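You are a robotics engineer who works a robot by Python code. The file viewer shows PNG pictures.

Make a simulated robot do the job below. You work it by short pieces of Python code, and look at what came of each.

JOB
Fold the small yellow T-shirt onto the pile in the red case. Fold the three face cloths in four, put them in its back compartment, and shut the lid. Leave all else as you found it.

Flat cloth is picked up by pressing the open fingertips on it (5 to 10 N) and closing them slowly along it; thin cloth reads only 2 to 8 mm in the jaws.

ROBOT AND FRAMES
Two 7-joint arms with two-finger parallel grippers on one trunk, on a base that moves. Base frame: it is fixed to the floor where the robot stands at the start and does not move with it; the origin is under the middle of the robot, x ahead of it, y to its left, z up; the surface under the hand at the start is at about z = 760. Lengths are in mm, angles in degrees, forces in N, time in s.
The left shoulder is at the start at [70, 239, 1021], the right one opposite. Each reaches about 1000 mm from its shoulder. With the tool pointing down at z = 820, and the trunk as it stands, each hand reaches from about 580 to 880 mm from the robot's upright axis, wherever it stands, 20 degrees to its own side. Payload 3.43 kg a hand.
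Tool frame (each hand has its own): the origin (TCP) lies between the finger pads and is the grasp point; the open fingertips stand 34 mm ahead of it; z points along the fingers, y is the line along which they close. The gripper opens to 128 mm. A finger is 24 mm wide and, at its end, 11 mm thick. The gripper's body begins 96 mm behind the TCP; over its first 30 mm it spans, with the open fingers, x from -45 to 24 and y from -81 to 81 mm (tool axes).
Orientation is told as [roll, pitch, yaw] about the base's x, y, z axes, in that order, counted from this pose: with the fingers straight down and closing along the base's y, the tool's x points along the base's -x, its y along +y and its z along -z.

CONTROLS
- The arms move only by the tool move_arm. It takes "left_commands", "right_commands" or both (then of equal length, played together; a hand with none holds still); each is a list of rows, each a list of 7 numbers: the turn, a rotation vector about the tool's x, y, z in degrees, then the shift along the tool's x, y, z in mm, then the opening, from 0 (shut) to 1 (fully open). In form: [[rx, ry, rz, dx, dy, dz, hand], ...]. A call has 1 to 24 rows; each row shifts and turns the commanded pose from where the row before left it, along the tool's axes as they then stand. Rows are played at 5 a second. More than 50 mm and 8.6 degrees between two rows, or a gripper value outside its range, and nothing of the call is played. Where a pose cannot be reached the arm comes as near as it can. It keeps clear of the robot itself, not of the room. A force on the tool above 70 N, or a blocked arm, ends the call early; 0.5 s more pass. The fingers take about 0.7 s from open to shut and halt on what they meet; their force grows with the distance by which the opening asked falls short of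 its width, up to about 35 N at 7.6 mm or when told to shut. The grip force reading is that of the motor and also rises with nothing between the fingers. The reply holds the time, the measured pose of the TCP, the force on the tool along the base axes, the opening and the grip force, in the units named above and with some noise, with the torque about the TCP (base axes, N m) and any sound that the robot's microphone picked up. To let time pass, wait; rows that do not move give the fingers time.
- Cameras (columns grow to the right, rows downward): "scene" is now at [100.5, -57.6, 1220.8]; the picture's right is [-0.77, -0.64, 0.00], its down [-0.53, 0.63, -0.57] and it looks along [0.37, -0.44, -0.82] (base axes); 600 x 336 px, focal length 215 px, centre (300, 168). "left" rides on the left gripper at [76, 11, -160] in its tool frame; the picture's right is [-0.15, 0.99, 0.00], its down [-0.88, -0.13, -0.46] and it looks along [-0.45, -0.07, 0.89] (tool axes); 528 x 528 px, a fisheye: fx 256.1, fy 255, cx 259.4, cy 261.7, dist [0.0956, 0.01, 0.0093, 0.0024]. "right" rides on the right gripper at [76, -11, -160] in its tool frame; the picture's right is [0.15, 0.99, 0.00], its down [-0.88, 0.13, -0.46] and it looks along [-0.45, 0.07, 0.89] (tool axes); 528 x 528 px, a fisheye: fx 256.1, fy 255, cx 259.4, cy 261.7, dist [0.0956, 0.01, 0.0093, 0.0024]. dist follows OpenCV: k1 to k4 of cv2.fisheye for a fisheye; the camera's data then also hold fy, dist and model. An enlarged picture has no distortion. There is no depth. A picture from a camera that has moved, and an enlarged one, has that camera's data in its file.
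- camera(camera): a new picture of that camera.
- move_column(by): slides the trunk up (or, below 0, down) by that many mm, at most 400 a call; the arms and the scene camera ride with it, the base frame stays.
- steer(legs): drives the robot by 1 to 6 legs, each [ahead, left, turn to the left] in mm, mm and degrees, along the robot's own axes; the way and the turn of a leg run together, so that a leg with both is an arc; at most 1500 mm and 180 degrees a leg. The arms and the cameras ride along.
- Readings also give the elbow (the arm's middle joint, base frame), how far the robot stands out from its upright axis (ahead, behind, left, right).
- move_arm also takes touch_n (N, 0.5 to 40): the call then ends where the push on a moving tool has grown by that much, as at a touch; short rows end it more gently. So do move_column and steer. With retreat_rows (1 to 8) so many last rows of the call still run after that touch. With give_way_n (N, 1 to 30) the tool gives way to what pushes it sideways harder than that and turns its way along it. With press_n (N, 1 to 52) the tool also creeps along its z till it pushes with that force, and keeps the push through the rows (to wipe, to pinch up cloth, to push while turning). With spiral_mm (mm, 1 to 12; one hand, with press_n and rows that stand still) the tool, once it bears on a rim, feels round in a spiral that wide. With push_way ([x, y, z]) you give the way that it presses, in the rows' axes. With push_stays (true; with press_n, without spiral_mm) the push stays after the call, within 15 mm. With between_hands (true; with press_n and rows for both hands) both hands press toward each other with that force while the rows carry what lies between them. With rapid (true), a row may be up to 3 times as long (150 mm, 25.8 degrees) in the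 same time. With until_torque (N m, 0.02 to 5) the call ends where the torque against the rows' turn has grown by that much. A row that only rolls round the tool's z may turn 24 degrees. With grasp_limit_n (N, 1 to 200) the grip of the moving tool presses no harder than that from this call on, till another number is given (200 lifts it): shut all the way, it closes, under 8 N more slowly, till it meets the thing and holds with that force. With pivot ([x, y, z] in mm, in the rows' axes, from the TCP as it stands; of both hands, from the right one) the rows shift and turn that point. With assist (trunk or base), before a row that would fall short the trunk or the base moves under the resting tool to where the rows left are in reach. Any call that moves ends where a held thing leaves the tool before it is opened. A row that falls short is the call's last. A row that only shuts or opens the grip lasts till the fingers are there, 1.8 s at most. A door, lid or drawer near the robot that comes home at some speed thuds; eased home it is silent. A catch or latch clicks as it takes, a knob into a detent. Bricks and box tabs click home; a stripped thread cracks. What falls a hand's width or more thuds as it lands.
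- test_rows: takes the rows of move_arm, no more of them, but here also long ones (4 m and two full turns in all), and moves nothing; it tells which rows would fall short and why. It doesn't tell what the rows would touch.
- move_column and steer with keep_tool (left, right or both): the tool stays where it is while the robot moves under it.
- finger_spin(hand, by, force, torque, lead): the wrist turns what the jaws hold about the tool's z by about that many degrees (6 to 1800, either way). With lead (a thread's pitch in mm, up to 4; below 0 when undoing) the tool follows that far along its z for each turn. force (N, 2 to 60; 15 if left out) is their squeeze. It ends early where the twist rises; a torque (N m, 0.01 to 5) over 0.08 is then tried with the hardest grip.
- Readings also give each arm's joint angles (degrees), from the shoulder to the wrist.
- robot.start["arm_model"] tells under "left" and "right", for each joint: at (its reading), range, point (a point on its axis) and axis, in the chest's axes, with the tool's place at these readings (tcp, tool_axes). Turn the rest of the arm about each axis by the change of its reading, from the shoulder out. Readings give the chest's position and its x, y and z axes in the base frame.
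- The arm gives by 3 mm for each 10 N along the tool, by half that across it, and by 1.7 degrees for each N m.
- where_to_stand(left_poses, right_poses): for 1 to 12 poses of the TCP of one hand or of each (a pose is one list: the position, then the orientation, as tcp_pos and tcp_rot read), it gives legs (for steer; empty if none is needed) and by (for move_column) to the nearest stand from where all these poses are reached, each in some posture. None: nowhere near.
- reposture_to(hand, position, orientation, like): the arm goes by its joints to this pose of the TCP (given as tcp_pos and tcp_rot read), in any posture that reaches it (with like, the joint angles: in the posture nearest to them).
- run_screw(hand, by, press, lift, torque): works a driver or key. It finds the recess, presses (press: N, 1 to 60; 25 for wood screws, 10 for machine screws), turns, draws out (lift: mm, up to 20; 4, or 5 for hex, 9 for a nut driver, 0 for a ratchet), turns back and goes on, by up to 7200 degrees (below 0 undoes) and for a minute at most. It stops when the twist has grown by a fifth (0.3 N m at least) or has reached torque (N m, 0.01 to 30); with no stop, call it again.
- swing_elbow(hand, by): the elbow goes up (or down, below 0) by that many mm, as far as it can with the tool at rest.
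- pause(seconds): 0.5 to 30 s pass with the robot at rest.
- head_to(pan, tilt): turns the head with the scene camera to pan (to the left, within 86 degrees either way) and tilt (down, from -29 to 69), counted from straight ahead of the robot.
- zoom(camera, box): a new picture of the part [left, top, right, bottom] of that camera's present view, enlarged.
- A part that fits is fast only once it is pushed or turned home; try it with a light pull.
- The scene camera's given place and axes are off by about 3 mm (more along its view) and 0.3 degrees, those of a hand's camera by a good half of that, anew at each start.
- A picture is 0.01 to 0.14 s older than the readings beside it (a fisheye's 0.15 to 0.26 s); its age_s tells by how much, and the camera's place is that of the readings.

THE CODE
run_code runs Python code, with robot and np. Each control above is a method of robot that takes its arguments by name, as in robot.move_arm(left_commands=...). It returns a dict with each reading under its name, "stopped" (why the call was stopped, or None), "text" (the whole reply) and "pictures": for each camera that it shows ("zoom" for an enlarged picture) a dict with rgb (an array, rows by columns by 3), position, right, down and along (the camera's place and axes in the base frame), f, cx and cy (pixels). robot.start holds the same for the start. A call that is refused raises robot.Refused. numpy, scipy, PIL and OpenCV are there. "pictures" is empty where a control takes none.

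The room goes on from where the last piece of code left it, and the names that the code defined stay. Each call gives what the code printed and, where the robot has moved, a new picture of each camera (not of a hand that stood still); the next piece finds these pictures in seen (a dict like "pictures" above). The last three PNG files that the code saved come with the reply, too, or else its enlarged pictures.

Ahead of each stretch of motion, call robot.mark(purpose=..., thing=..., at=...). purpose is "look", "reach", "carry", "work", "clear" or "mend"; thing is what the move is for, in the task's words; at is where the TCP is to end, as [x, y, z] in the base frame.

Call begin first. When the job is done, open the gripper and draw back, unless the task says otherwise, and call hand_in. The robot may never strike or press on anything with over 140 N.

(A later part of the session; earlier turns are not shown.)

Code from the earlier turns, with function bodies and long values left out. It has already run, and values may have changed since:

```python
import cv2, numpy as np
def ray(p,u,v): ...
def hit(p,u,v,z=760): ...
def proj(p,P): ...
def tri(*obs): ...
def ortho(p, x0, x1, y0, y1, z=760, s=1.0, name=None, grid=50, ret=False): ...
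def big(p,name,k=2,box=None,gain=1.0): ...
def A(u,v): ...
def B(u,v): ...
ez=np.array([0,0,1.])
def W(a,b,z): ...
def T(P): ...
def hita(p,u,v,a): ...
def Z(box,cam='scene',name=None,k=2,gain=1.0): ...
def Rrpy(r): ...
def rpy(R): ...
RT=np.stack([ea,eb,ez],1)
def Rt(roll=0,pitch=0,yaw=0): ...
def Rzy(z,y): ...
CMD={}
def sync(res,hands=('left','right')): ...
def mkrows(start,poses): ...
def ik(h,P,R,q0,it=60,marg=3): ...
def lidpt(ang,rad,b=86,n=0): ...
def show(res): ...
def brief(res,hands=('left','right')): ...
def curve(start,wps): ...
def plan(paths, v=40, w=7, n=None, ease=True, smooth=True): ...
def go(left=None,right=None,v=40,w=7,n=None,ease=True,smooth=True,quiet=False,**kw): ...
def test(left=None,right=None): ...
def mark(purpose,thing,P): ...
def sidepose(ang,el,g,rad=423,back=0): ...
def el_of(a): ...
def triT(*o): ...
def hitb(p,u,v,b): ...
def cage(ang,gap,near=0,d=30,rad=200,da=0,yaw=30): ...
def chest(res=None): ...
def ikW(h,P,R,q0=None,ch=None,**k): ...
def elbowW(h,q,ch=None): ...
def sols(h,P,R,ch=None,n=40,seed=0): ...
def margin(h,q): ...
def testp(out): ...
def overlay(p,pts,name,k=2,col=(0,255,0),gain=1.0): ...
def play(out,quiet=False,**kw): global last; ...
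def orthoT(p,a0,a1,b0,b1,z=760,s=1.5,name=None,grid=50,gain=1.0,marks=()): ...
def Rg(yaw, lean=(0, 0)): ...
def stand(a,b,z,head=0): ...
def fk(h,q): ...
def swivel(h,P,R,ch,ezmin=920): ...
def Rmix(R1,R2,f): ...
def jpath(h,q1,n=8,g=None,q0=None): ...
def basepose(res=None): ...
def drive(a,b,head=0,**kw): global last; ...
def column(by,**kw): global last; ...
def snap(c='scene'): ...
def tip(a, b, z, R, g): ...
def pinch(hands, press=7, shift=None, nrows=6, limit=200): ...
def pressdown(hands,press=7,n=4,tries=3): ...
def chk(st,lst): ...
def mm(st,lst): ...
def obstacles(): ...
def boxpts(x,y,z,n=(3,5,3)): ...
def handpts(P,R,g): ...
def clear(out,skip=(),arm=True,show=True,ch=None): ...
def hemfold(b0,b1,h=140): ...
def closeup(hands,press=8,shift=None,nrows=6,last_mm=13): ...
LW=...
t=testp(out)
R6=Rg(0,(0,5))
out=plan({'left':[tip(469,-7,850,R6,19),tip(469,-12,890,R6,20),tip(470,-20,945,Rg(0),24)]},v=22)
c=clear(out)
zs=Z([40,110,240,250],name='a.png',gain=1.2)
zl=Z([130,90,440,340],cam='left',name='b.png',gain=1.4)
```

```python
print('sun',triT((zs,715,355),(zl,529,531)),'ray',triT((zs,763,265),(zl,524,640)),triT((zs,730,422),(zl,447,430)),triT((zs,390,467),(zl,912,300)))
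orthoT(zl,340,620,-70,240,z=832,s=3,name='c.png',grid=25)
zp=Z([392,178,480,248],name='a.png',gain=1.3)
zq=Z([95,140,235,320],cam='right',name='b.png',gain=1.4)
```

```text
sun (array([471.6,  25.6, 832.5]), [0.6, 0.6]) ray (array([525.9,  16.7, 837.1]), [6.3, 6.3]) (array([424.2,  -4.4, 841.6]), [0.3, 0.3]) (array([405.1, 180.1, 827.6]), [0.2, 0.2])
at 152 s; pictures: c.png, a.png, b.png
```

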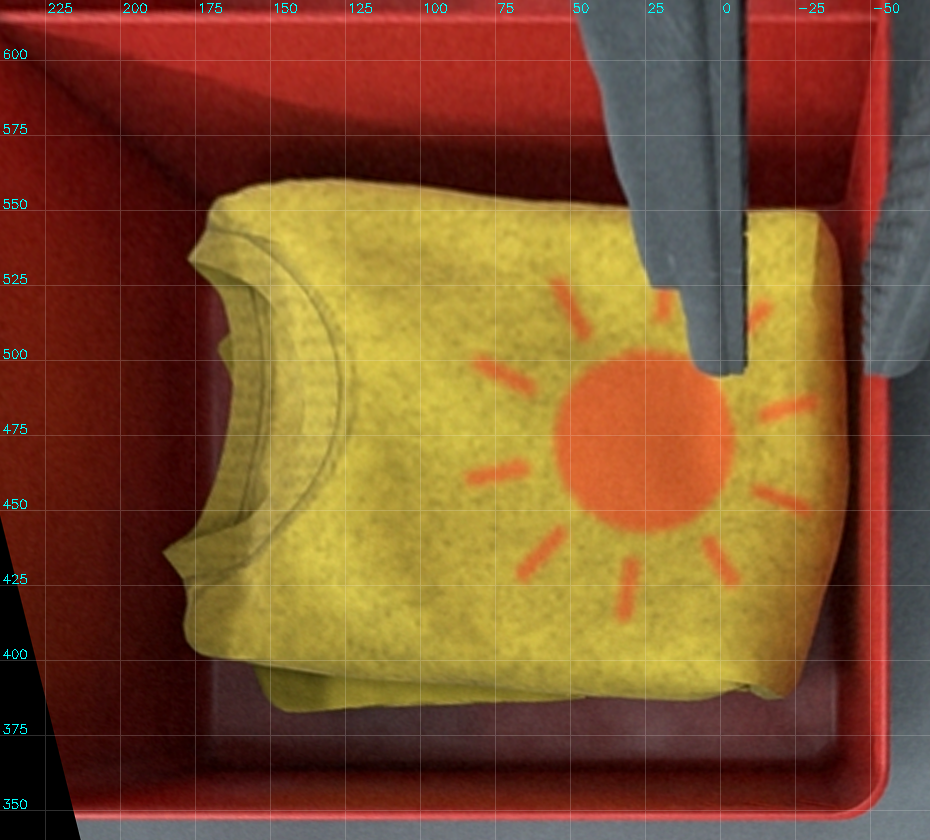

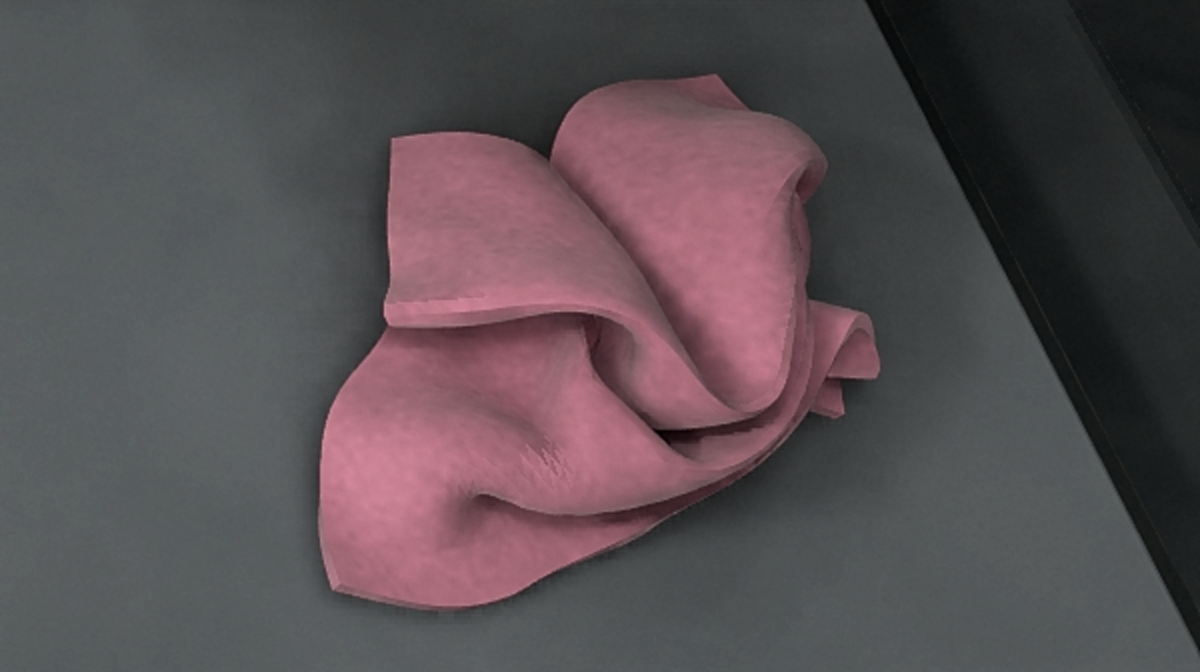

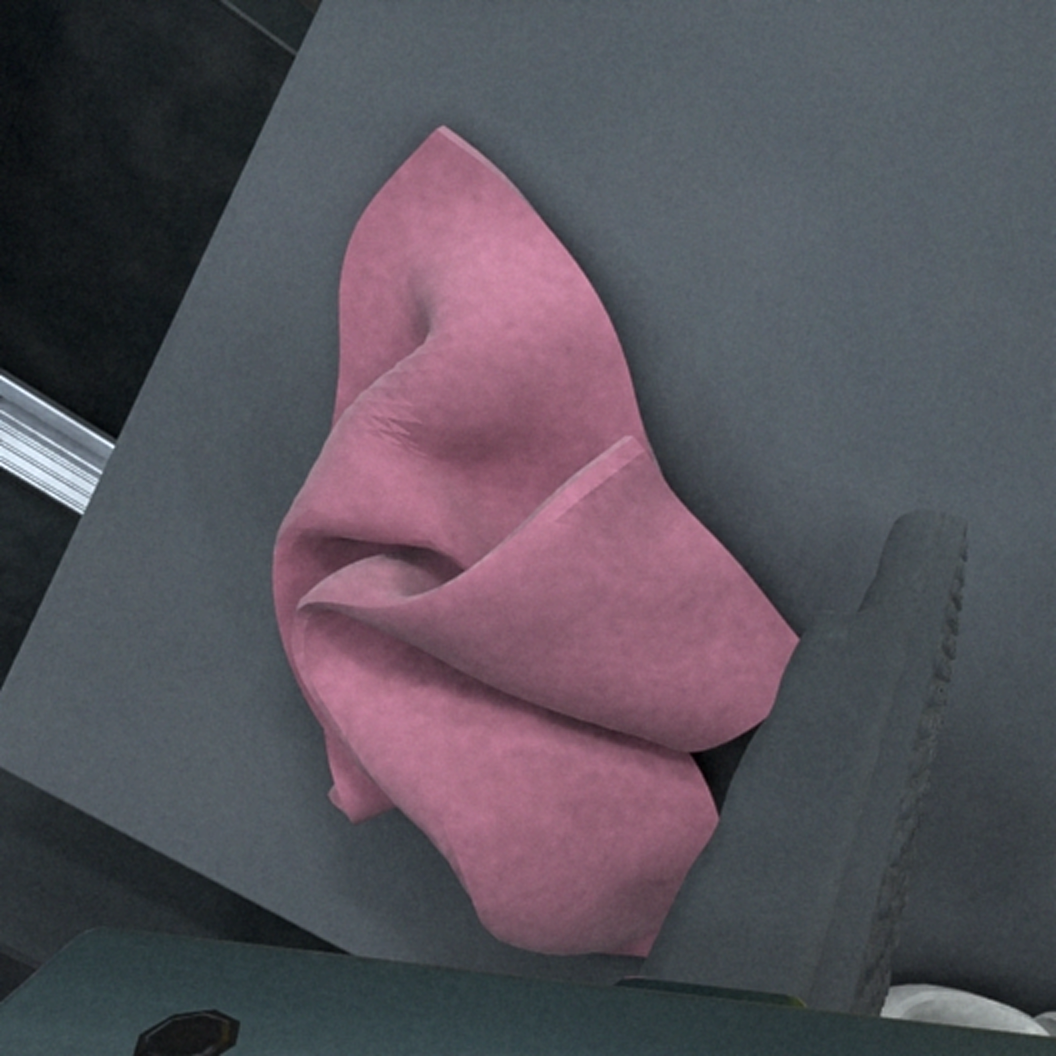

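```python
print('C1',triT((zp,333,590),(zq,442,128)))
print('C2',triT((zp,386,312),(zq,634,440)))
print('fold',triT((zp,390,138),(zq,800,640)))
print('C3',triT((zp,715,75),(zq,648,955)))
print('C4',triT((zp,878,378),(zq,354,821)),triT((zp,843,415),(zq,330,795)))
print('bend',triT((zp,750,408),(zq,298,605)),triT((zp,590,312),(zq,445,585)),triT((zp,812,165),(zq,480,920)))
orthoT(zp,310,560,-880,-600,z=775,s=3.5,name='a.png',grid=25)
zw=Z([395,125,475,180],name='b.png',gain=1.3)
```

```text
C1 (array([ 338.2, -639.3,  764.5]), [1.7, 1.7])
C2 (array([ 410. , -664.9,  789.7]), [1.9, 1.9])
fold (array([ 467.8, -684.6,  787.6]), [1.8, 1.8])
C3 (array([ 486.9, -790.4,  791.5]), [1.1, 1.1])
C4 (array([ 399.8, -821.5,  764.5]), [0.7, 0.7]) (array([ 390.4, -812.4,  763.6]), [5.1, 5.1])
bend (array([ 371.3, -738.9,  812.1]), [4.1, 4.1]) (array([ 396.9, -705.5,  818.8]), [0.7, 0.7]) (array([ 444. , -788.9,  813.5]), [1.3, 1.3])
at 152 s; pictures: a.png, b.png
```

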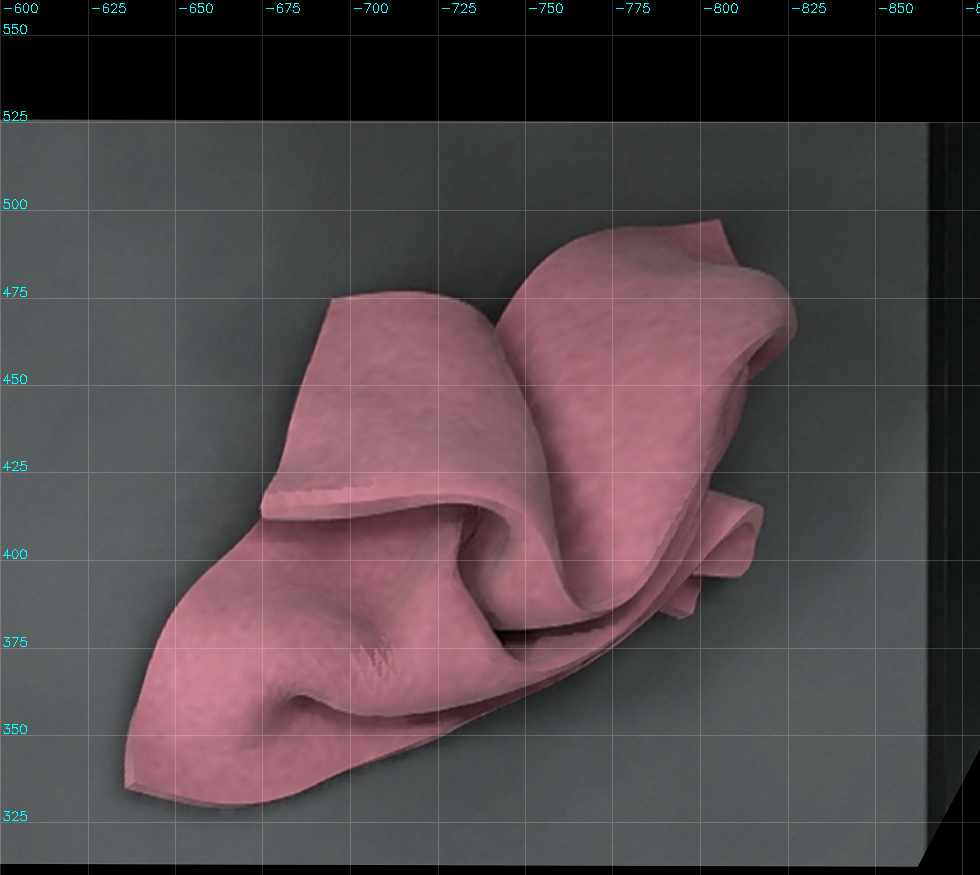

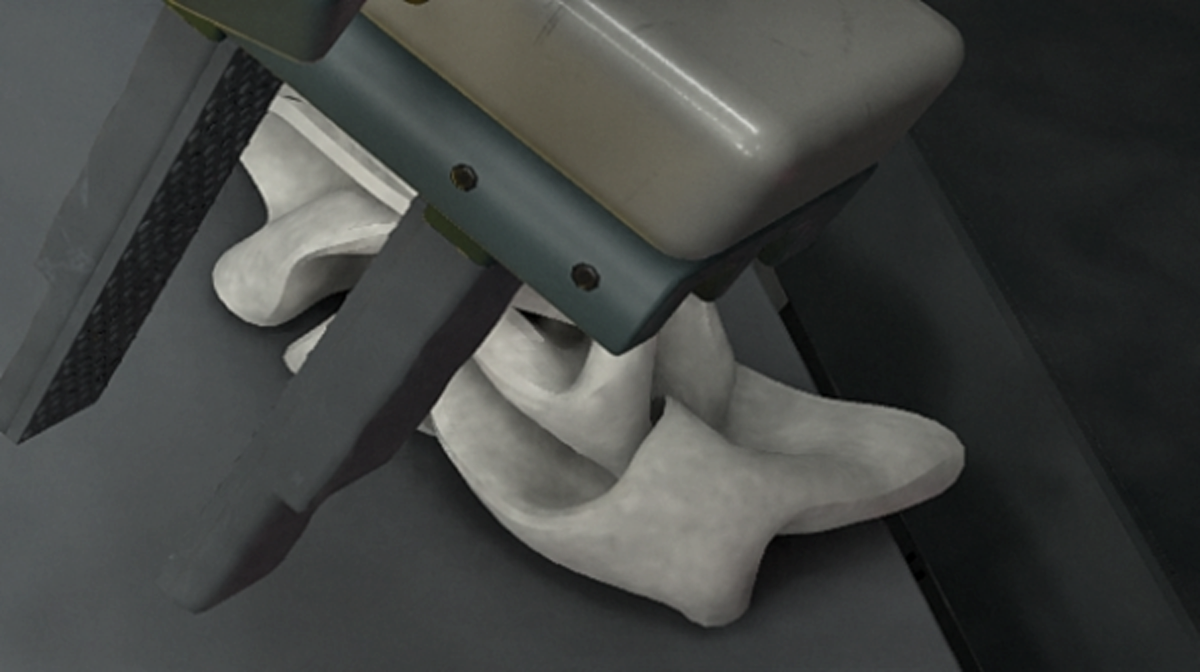

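```python
nb=np.array([0.59,-0.81])
gp=tip(338+nb[0]*13,-639+nb[1]*13,765,Rg(-144,nb*3.5),40)
for st in ((-50,-380,1260),(-80,-380,1260),(-60,-420,1290),(-60,-420,1220)):
    chk(st,[('right',gp),('right',tip(520,-420,1130,Rg(-90),0)),('right',tip(520,-420,1130,Rg(-90,(0,30)),0)),('left',tip(520,-340,900,Rzy([0,-1,0],[1,0,0]),30)),('left',tip(520,-340,900,Rzy([0,-1,0],[-1,0,0]),30)),('right',tip(700,-540,800,Rg(-90),0)),('left',tip(700,-300,800,Rg(90),0))])
```

```text
(-50, -380, 1260)  | m14 q7=57 q4=129 | m34 q7=-17 q4=97 | m37 q7=-22 q4=106 | m61 q7=70 q4=82 | m61 q7=-110 q4=82 | m39 q7=-52 q4=53 | m30 q7=-50 q4=47
(-80, -380, 1260)  | m18 q7=44 q4=125 | m33 q7=-22 q4=91 | m44 q7=-27 q4=99 | m59 q7=70 q4=75 | m59 q7=-112 q4=75 | m34 q7=-60 q4=39 | m24 q7=-60 q4=30
(-60, -420, 1290)  | m18 q7=44 q4=125 | m36 q7=-16 q4=93 | m40 q7=-19 q4=103 | m54 q7=66 q4=73 | m55 q7=-115 q4=73 | m32 q7=-55 q4=42 | m32 q7=-55 q4=42
(-60, -420, 1220)  | m11 q7=63 q4=132 | m33 q7=-23 q4=89 | m43 q7=-24 q4=100 | m59 q7=73 q4=84 | m59 q7=-109 q4=84 | m35 q7=-50 q4=51 | m35 q7=-50 q4=51
at 152 s; pictures: none, as the robot has not moved
```

```python
def ride(a,b,dz=0,keep=()):
    # clearance of both hands if they ride along to this stand
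    a0,b0,_=basepose();d=W(a-a0,b-b0,0);c,Rc=chest();worst=1e9;sv={h:list(CMD[h]) for h in CMD}
    for f in (0.25,0.5,0.75,1):
        o={h:[(sv[h][0]+(0 if h in keep else d*f+ez*dz*f),sv[h][1],sv[h][2])] for h in sv}
        worst=min(worst,clear(o,show=(f==1),ch=(c+d*f+ez*dz*f,Rc)))
    return worst
print(ride(-50,-385))
mark('reach','corner of the pink face cloth',gp[0])
drive(-50,-385,0)
column(110,keep_tool='right')
RW=[tip(365,-650,850,Rg(-110),40),tip(347,-651,800,Rg(-144,nb*3.5),40)]
LW=[tip(420,-100,1030,Rg(20,(0,-10)),30),tip(470,-150,1000,Rg(45,(0,-25)),30)]
out=plan({'right':RW},v=30,w=8)
t=testp(out);print(len(out['right']),t);c=clear(out)
if 'every' in t and c>15:
    res=play(out)
    zr=Z([160,130,360,330],cam='right',name='b.png',gain=1.3)
    orthoT(zr,300,420,-720,-600,z=764,s=7,name='a.png',grid=10)
```

```text
clearances {}
67
t=154.2 stopped=None
 left T=[382.  -57.2 978.8] rpyT=[ 0.3  0.  -0. ] F=[-0.1  0.2 -0.1] w=24.4 gf=0.1 q=[121, 66, -115, 133, -78, 85, -116] el=[202.0, 230.0, 1241.0]
 right T=[ 401.8 -636.   924.9] rpyT=[  0.2  -0.3 -60. ] F=[ 0.2 -0.3 -0.4] w=39.1 gf=0.1 q=[109, 52, -111, 133, -86, 78, -43] el=[291.0, -951.0, 1230.0]
base [ -49.5 -387.7   -0.5]
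t=156.5 stopped=None
 left T=[ 381.8  -57.1 1088.3] rpyT=[0.3 0.  0.1] F=[0.3 0.1 0. ] w=24.4 gf=0.1 q=[121, 66, -115, 133, -79, 85, -116] el=[202.0, 230.0, 1351.0]
 right T=[ 401.1 -635.6  924.8] rpyT=[  0.2  -0.3 -60. ] F=[-0.1 -0.5 -0.5] w=39.1 gf=0.1 q=[97, 51, -117, 131, -102, 71, -39] el=[313.0, -942.0, 1280.0]
chest [ -44.7 -387.8 1258.5]
12 every row is in reach
clearances {}
t=159.4 stopped=None
 right T=[ 346.2 -649.1  834.1] rpyT=[   3.5    0.1 -144. ] F=[-0.1 -0.1  0. ] w=39.1 gf=0.1 q=[79, 53, -114, 135, -122, 75, 53] el=[294.0, -953.0, 1189.0]
  * right joints allow a turn about the tool's z of: [130.0, -240.0]
at 159 s; pictures: scene, right, left, b.png, a.png
```

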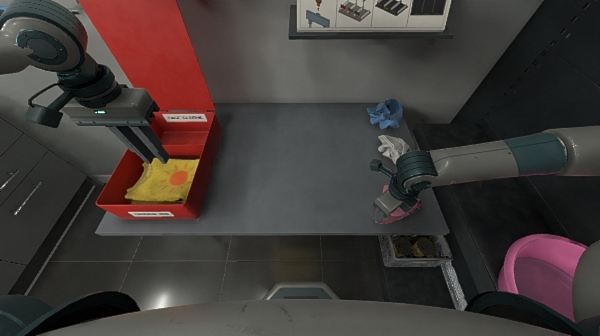

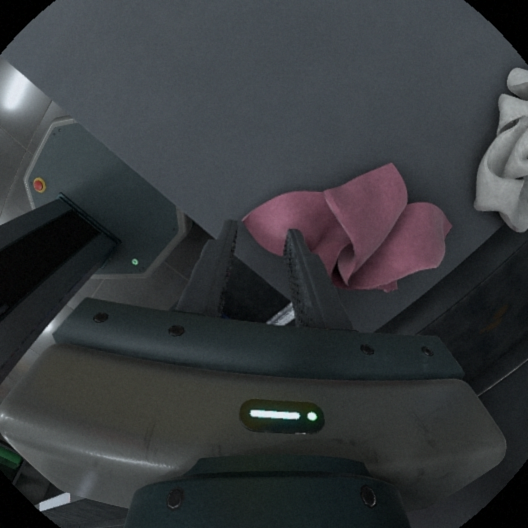

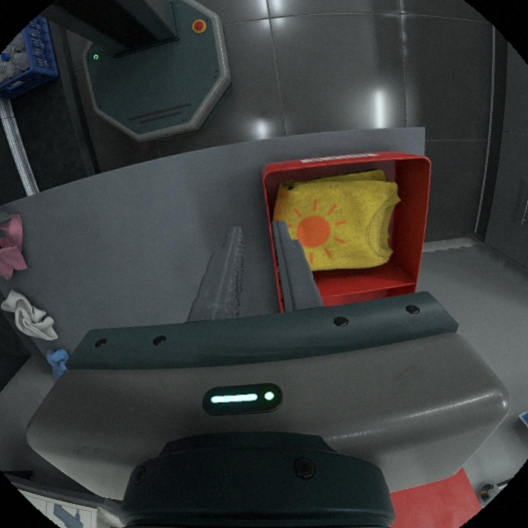

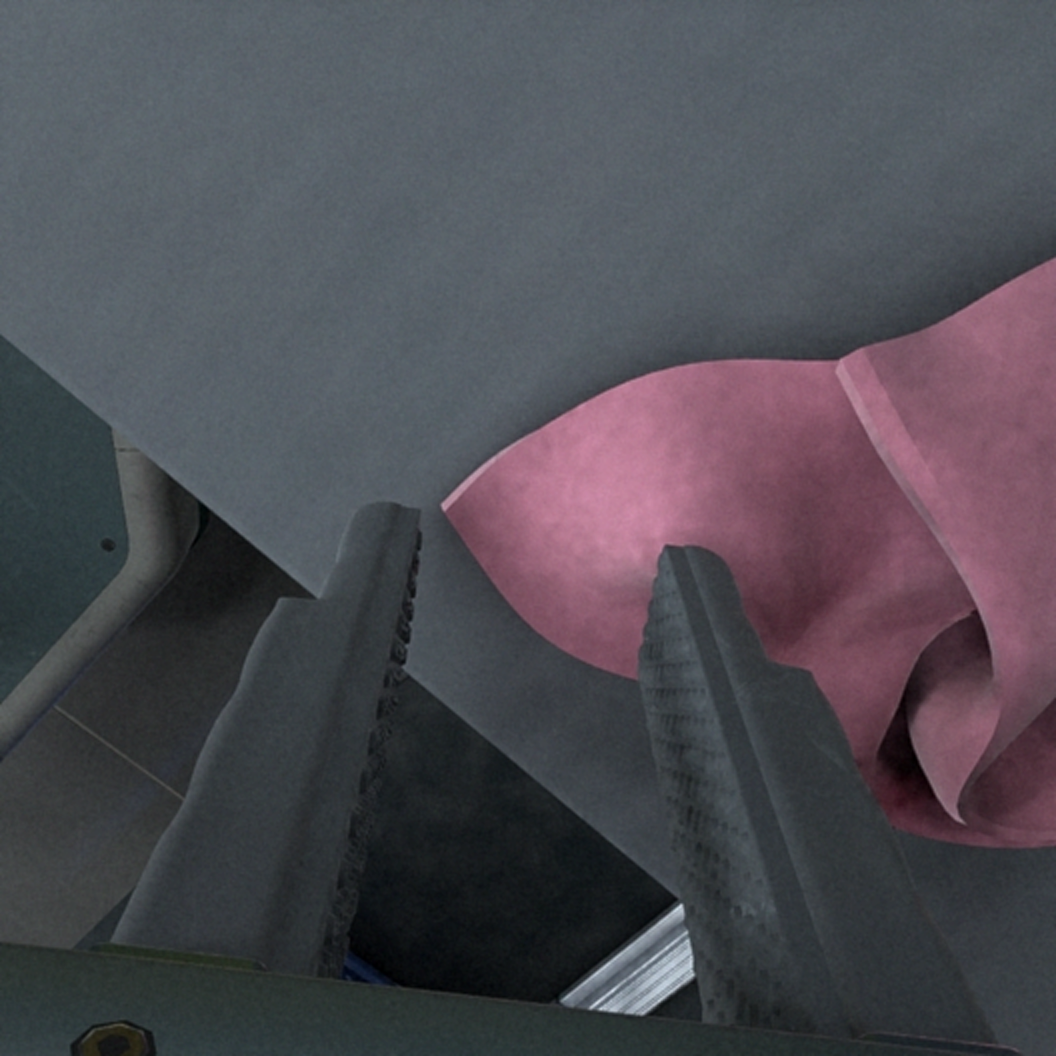

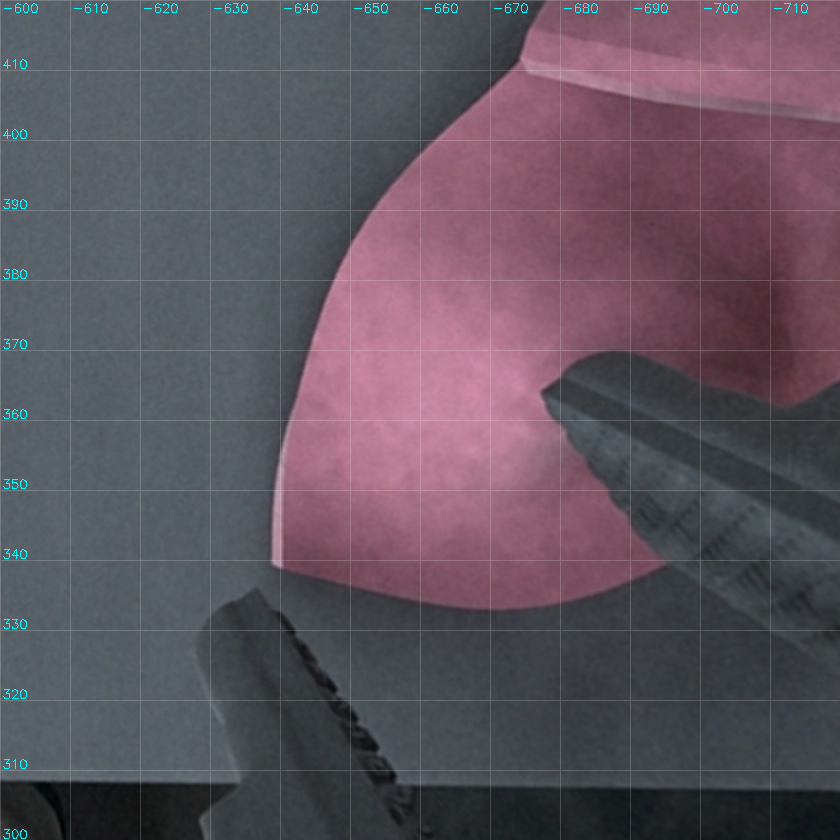

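```python
RR=Rg(-144,nb*3.5)
res=go(right=[tip(346,-648.5,763.5,RR,40)],v=15,quiet=True)
ok=pressdown(['right'],8,n=3)
zr=Z([190,160,330,300],cam='right',name='a.png',gain=1.3)
if ok: res=closeup(['right'],shift={'right':W(*(nb*13),0)})
zr=Z([190,160,330,300],cam='right',name='b.png',gain=1.3)
```

```text
press {'right': (np.float64(6.7), array([ 344.4, -647. ,  796.7]))}
t=163.4 stopped=None
 right T=[ 351.6 -655.8  797.1] rpyT=[   3.6    0.2 -144.2] F=[-3.2  2.6  6.9] w=3.9 gf=4.7 q=[75, 52, -116, 130, -126, 71, 51] el=[291.0, -950.0, 1172.0]
  * right joints allow a turn about the tool's z of: [130.0, -240.0]
at 163 s; pictures: scene, right, a.png, b.png
```

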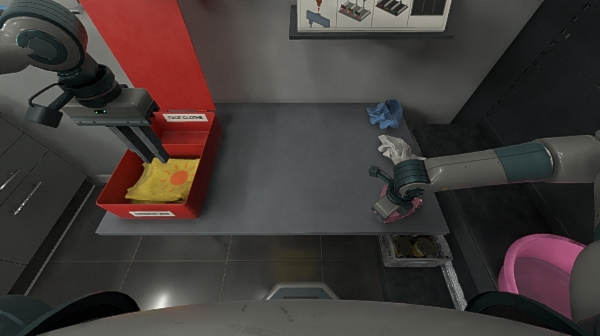

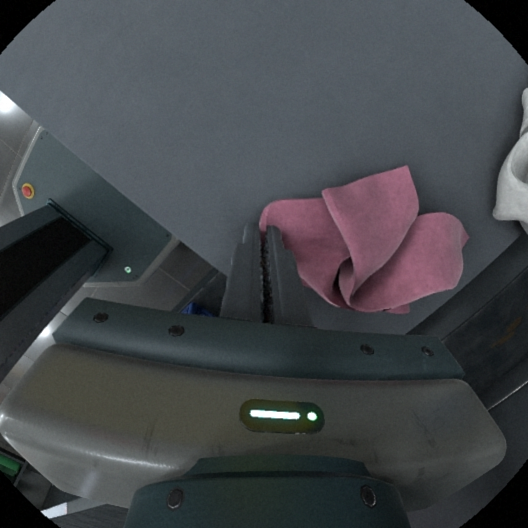

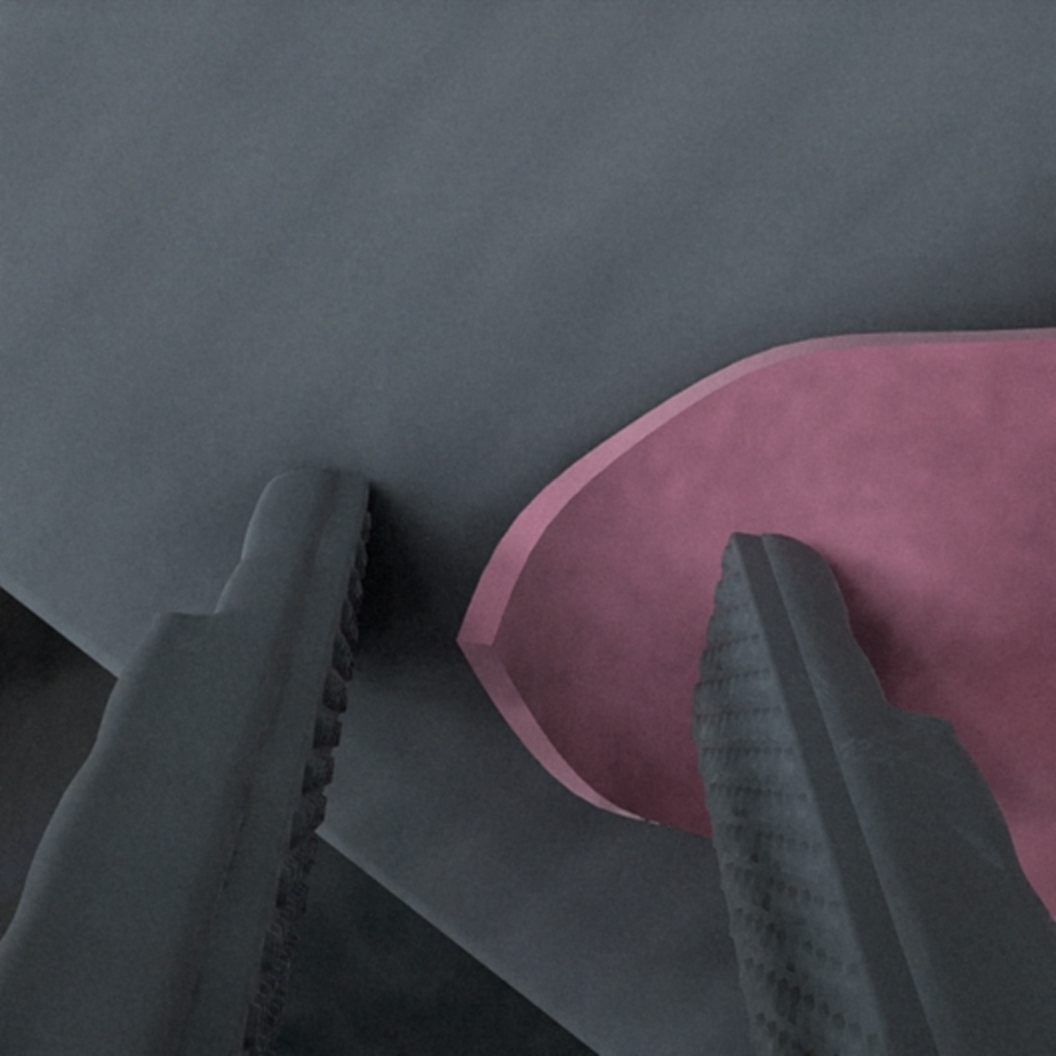

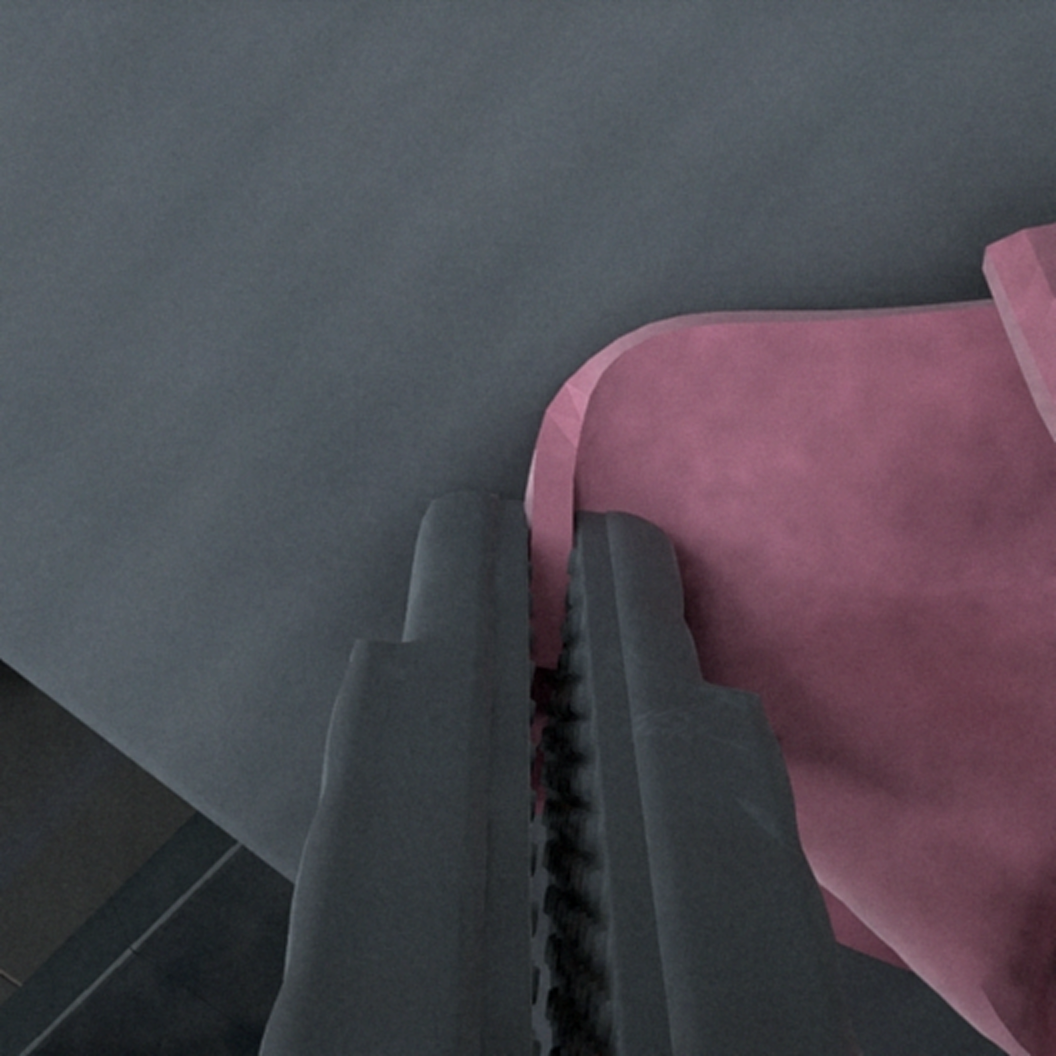

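```python
def shut(hands):
    res=play({h:[(CMD[h][0],CMD[h][1],0.)] for h in hands},quiet=True)
    print({h:(res[h+'_gripper_width'],res[h+'_grip_force']) for h in hands});return res
def setg(d):
    return play({h:[(CMD[h][0],CMD[h][1],g/128)] for h,g in d.items()},quiet=True)
def closeup(hands,press=8,shift=None,nrows=4,last_mm=14):
    out={};keep={}
    for h in hands:
        P,R,g=CMD[h];s=(shift or {}).get(h,np.zeros(3));g1=last_mm/128
        gs=list(np.linspace(g,g1,nrows+1)[1:])
        out[h]=[(P+s*(g-x)/(g-g1),R,float(x)) for x in gs];keep[h]=(P+s,R,g1)
    res=play(out,press_n=press,quiet=True)
    for h in hands:
        z=keep[h][1][:,2];f=-np.dot(res[h+'_wrist_force'],z)
        d=(np.array(res[h+'_tcp_pos'])-keep[h][0])@z+0.35*max(f,0)
        CMD[h]=[keep[h][0]+z*d,keep[h][1],keep[h][2]]
    res=shut(hands);brief(res,hands)
    return res
setg({'right':9});res=shut(['right'])
RH=Rzy([0,-1,0],[-1,0,0])
print(RT.T@RH[:,0])
RW=[tip(365,-665,850,Rg(-138),0),tip(400,-665,990,Rg(-120),0),tip(460,-590,1110,Rg(-100),0),tip(510,-470,1125,Rg(-90),0)]
LW=[tip(400,-70,1050,Rg(15,(0,-8)),30),tip(440,-100,1020,Rg(40,(0,-25)),36),tip(490,-170,960,Rg(70,(0,-55)),40),tip(510,-260,905,Rg(90,(0,-80)),40)]
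out=plan({'left':LW,'right':RW},v=36,w=7.5)
t=testp(out);print(len(out['right']),t);c=clear(out)
print(RT.T@LW[-1][1])
```

```text
{'right': (2.9, 35.1)}
[0. 0. 1.]
18 every row is in reach
clearances {('left', 'caseR'): (13, 17), ('left', 'caseD'): (21, 17)}
[[-0.  -1.   0. ]
 [-0.2  0.  -1. ]
 [ 1.  -0.  -0.2]]
at 166 s; pictures: scene
```

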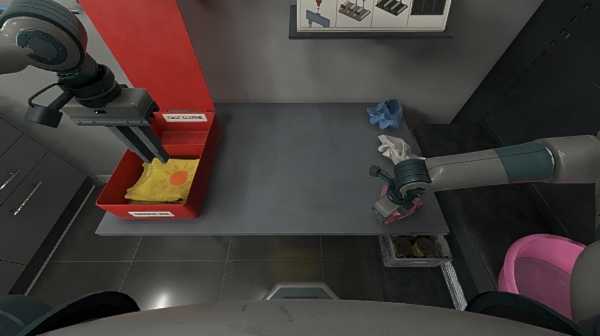

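```python
LW=[tip(400,-70,1050,Rg(15,(0,-8)),30),tip(440,-110,1030,Rg(40,(0,-25)),36),tip(490,-190,990,Rg(70,(0,-50)),40),tip(510,-280,945,Rg(90,(0,-72)),40)]
out=plan({'left':LW,'right':RW},v=34,w=7.5)
t=testp(out);print(len(out['right']),t);c=clear(out)
if 'every' in t and c>20:
    mark('carry','pink face cloth',RW[-1][0])
    res=play(out)
    last=robot.pause(seconds=1.0)
    zs=Z([270,60,410,200],name='a.png',gain=1.3)
    zl=Z([130,90,400,340],cam='left',name='b.png',gain=1.4)
```

```text
17 every row is in reach
clearances {}
t=170.3 stopped=None
 left T=[ 509.3 -248.1  956.5] rpyT=[-0.3 72.1 89.6] F=[-3.   0.3  4.6] w=40.3 gf=0.1 q=[72, 56, -101, 100, -16, 39, -105] el=[278.0, 185.0, 1170.0]
 right T=[ 509.3 -472.1 1154.7] rpyT=[  0.2   0.1 -90. ] F=[-0.2 -0.5 -0.7] w=2.8 gf=35.0 q=[109, 27, -95, 105, -73, 89, -13] el=[395.0, -793.0, 1386.0]
  * left joints allow a turn about the tool's z of: [100.0, -310.0]
  * right joints allow a turn about the tool's z of: [210.0, -160.0]
at 172 s; pictures: scene, right, left, a.png, b.png
```

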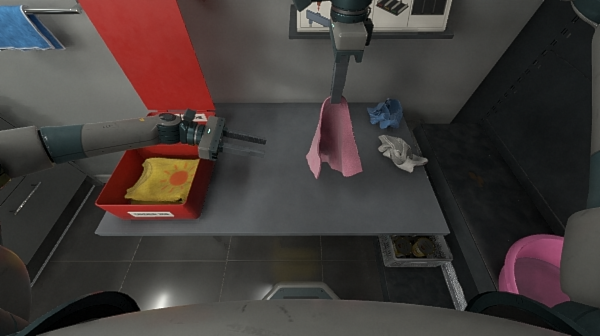

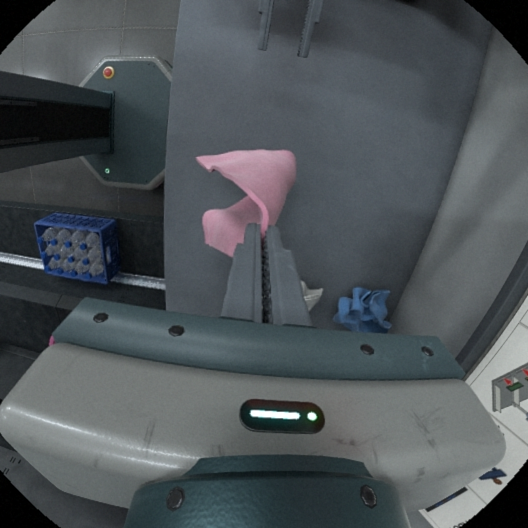

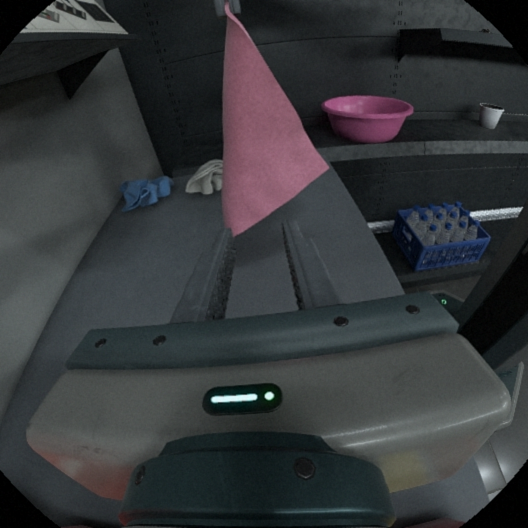

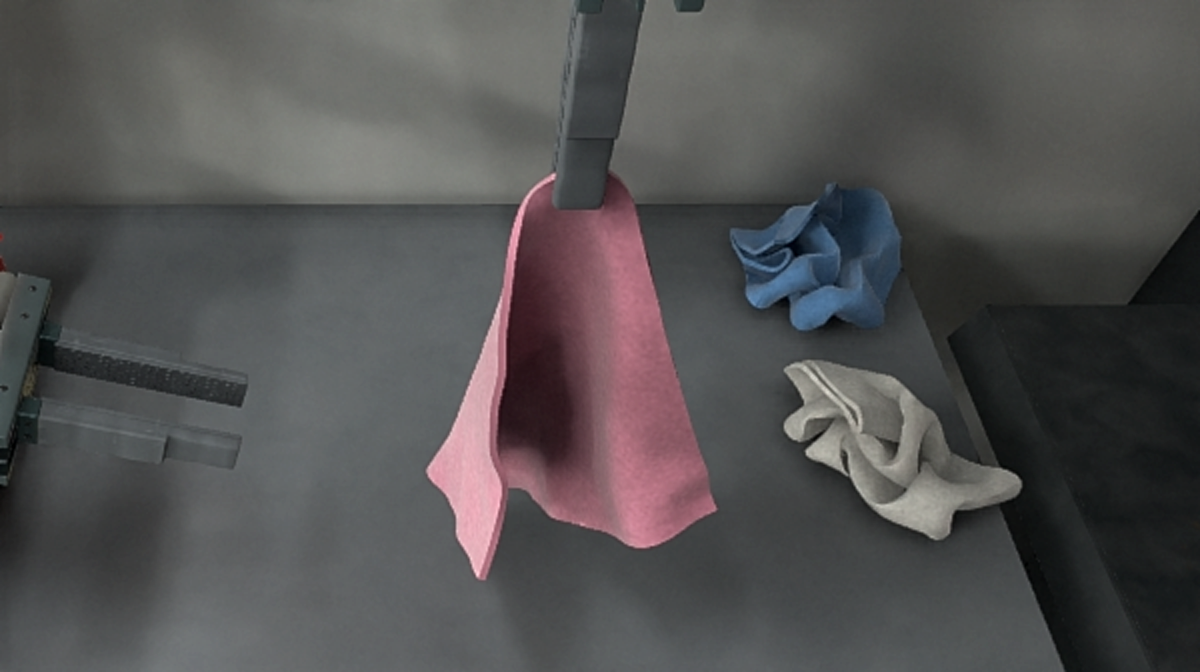

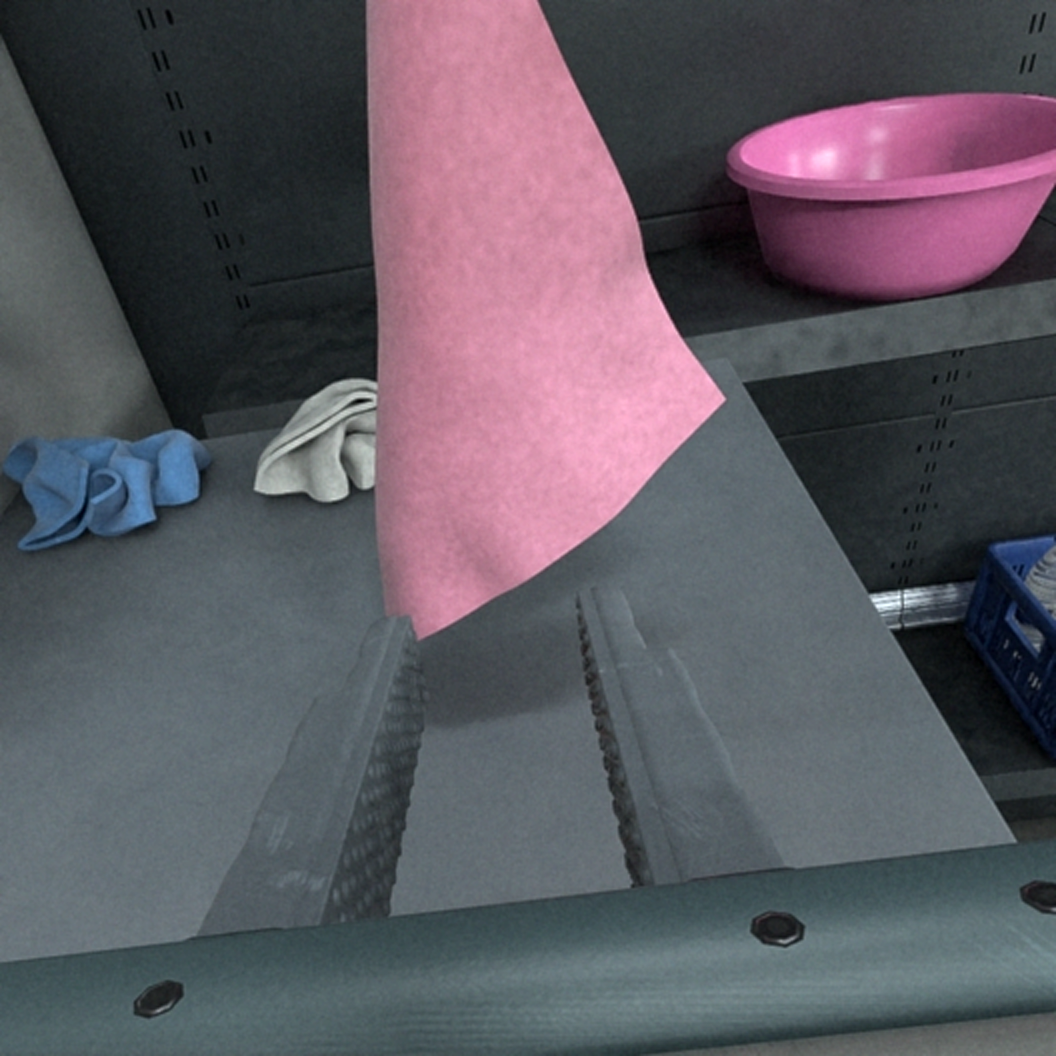

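```python
pr=seen['right']
print('side',triT((zs,482,578),(zl,725,400),(pr,196,157)))
print('bottom',triT((zs,427,471),(zl,418,640)))
print('other side',triT((zs,717,510),(pr,206,243)))
def epi(p1,u,v,p2,curve2):
    # best match of (u,v) in p1 along a polyline in p2
    c=np.array(curve2,float);pts=np.vstack([np.linspace(c[i],c[i+1],30) for i in range(len(c)-1)])
    o=min(((tri((p1,u,v),(p2,x,y))[1][0],i) for i,(x,y) in enumerate(pts)));return T(tri((p1,u,v),(p2,*pts[o[1]]))[0]),o[0]
for u,v in ((690,345),(643,260),(600,125)): print('up edge',epi(zl,u,v,zs,[(482,578),(495,545),(503,495),(493,450),(497,390),(505,300),(515,230)]))
for u,v in ((660,465),(610,520),(520,583)): print('low edge',epi(zl,u,v,zs,[(478,575),(457,535),(455,510),(427,471)]))
```

```text
side (array([ 411.2, -435.1,  923.6]), [4.8, 6.4, 2.0])
bottom (array([ 550.1, -404.9,  850.2]), [5.6, 5.6])
other side (array([ 438.2, -569.3,  945.2]), [6.4, 6.4])
up edge (array([ 429.9, -442.8,  947.2]), 0.2)
up edge (array([ 447.1, -440.5,  979.9]), 0.2)
up edge (array([ 460.2, -437.8, 1021.7]), 0.1)
low edge (array([ 445.5, -419.8,  912.1]), 0.0)
low edge (array([ 466. , -421. ,  890.1]), 0.1)
low edge (array([ 506.6, -414.5,  870.2]), 0.1)
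at 172 s; pictures: none, as the robot has not moved
```

```python
def Rapp(az,pitch):
    # fingers point along azimuth az (table frame), pitched down; closing level; camera on top
    a=np.radians(az);p=np.radians(pitch);d=np.array([np.cos(a)*np.cos(p),np.sin(a)*np.cos(p),-np.sin(p)])
    return Rzy(d,[np.sin(a),-np.cos(a),0]),d
Ra,d=Rapp(-66,14)
C=np.array([510,-367,924.])
out=plan({'left':[tip(*(C-d*65),Ra,44)],'right':[tip(510,-472,1121,Rg(-160),0)]},v=20,w=5)
t=testp(out);print(len(out['right']),t);c=clear(out)
if 'every' in t and c>15:
    mark('reach','second corner of the pink face cloth',tip(*(C+d*25),Ra,44)[0])
    res=play(out)
    last=robot.pause(seconds=1.0)
    zs=Z([260,70,400,200],name='a.png',gain=1.3)
    zl=Z([160,90,360,290],cam='left',name='b.png',gain=1.4)
    zr=Z([130,90,400,340],cam='right',name='c.png',gain=1.4)
```

```text
16 every row is in reach
clearances {}
t=179.5 stopped=None
 left T=[ 470.2 -279.2  949.1] rpyT=[  1.  76. 115.] F=[-2.6 -0.4  5.3] w=43.3 gf=0.1 q=[51, 61, -85, 122, -11, 2, -111] el=[211.0, 208.0, 1109.0]
 right T=[ 509.4 -471.8 1155.2] rpyT=[   0.2   -0.2 -159.9] F=[ 0.3 -0.3 -0.6] w=2.8 gf=34.9 q=[115, 26, -103, 104, -68, 83, 54] el=[384.0, -787.0, 1421.0]
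  * left joints allow a turn about the tool's z of: [130.0, -360.0]
  * right joints allow a turn about the tool's z of: [140.0, -230.0]
at 181 s; pictures: scene, right, left, a.png, b.png, c.png
```

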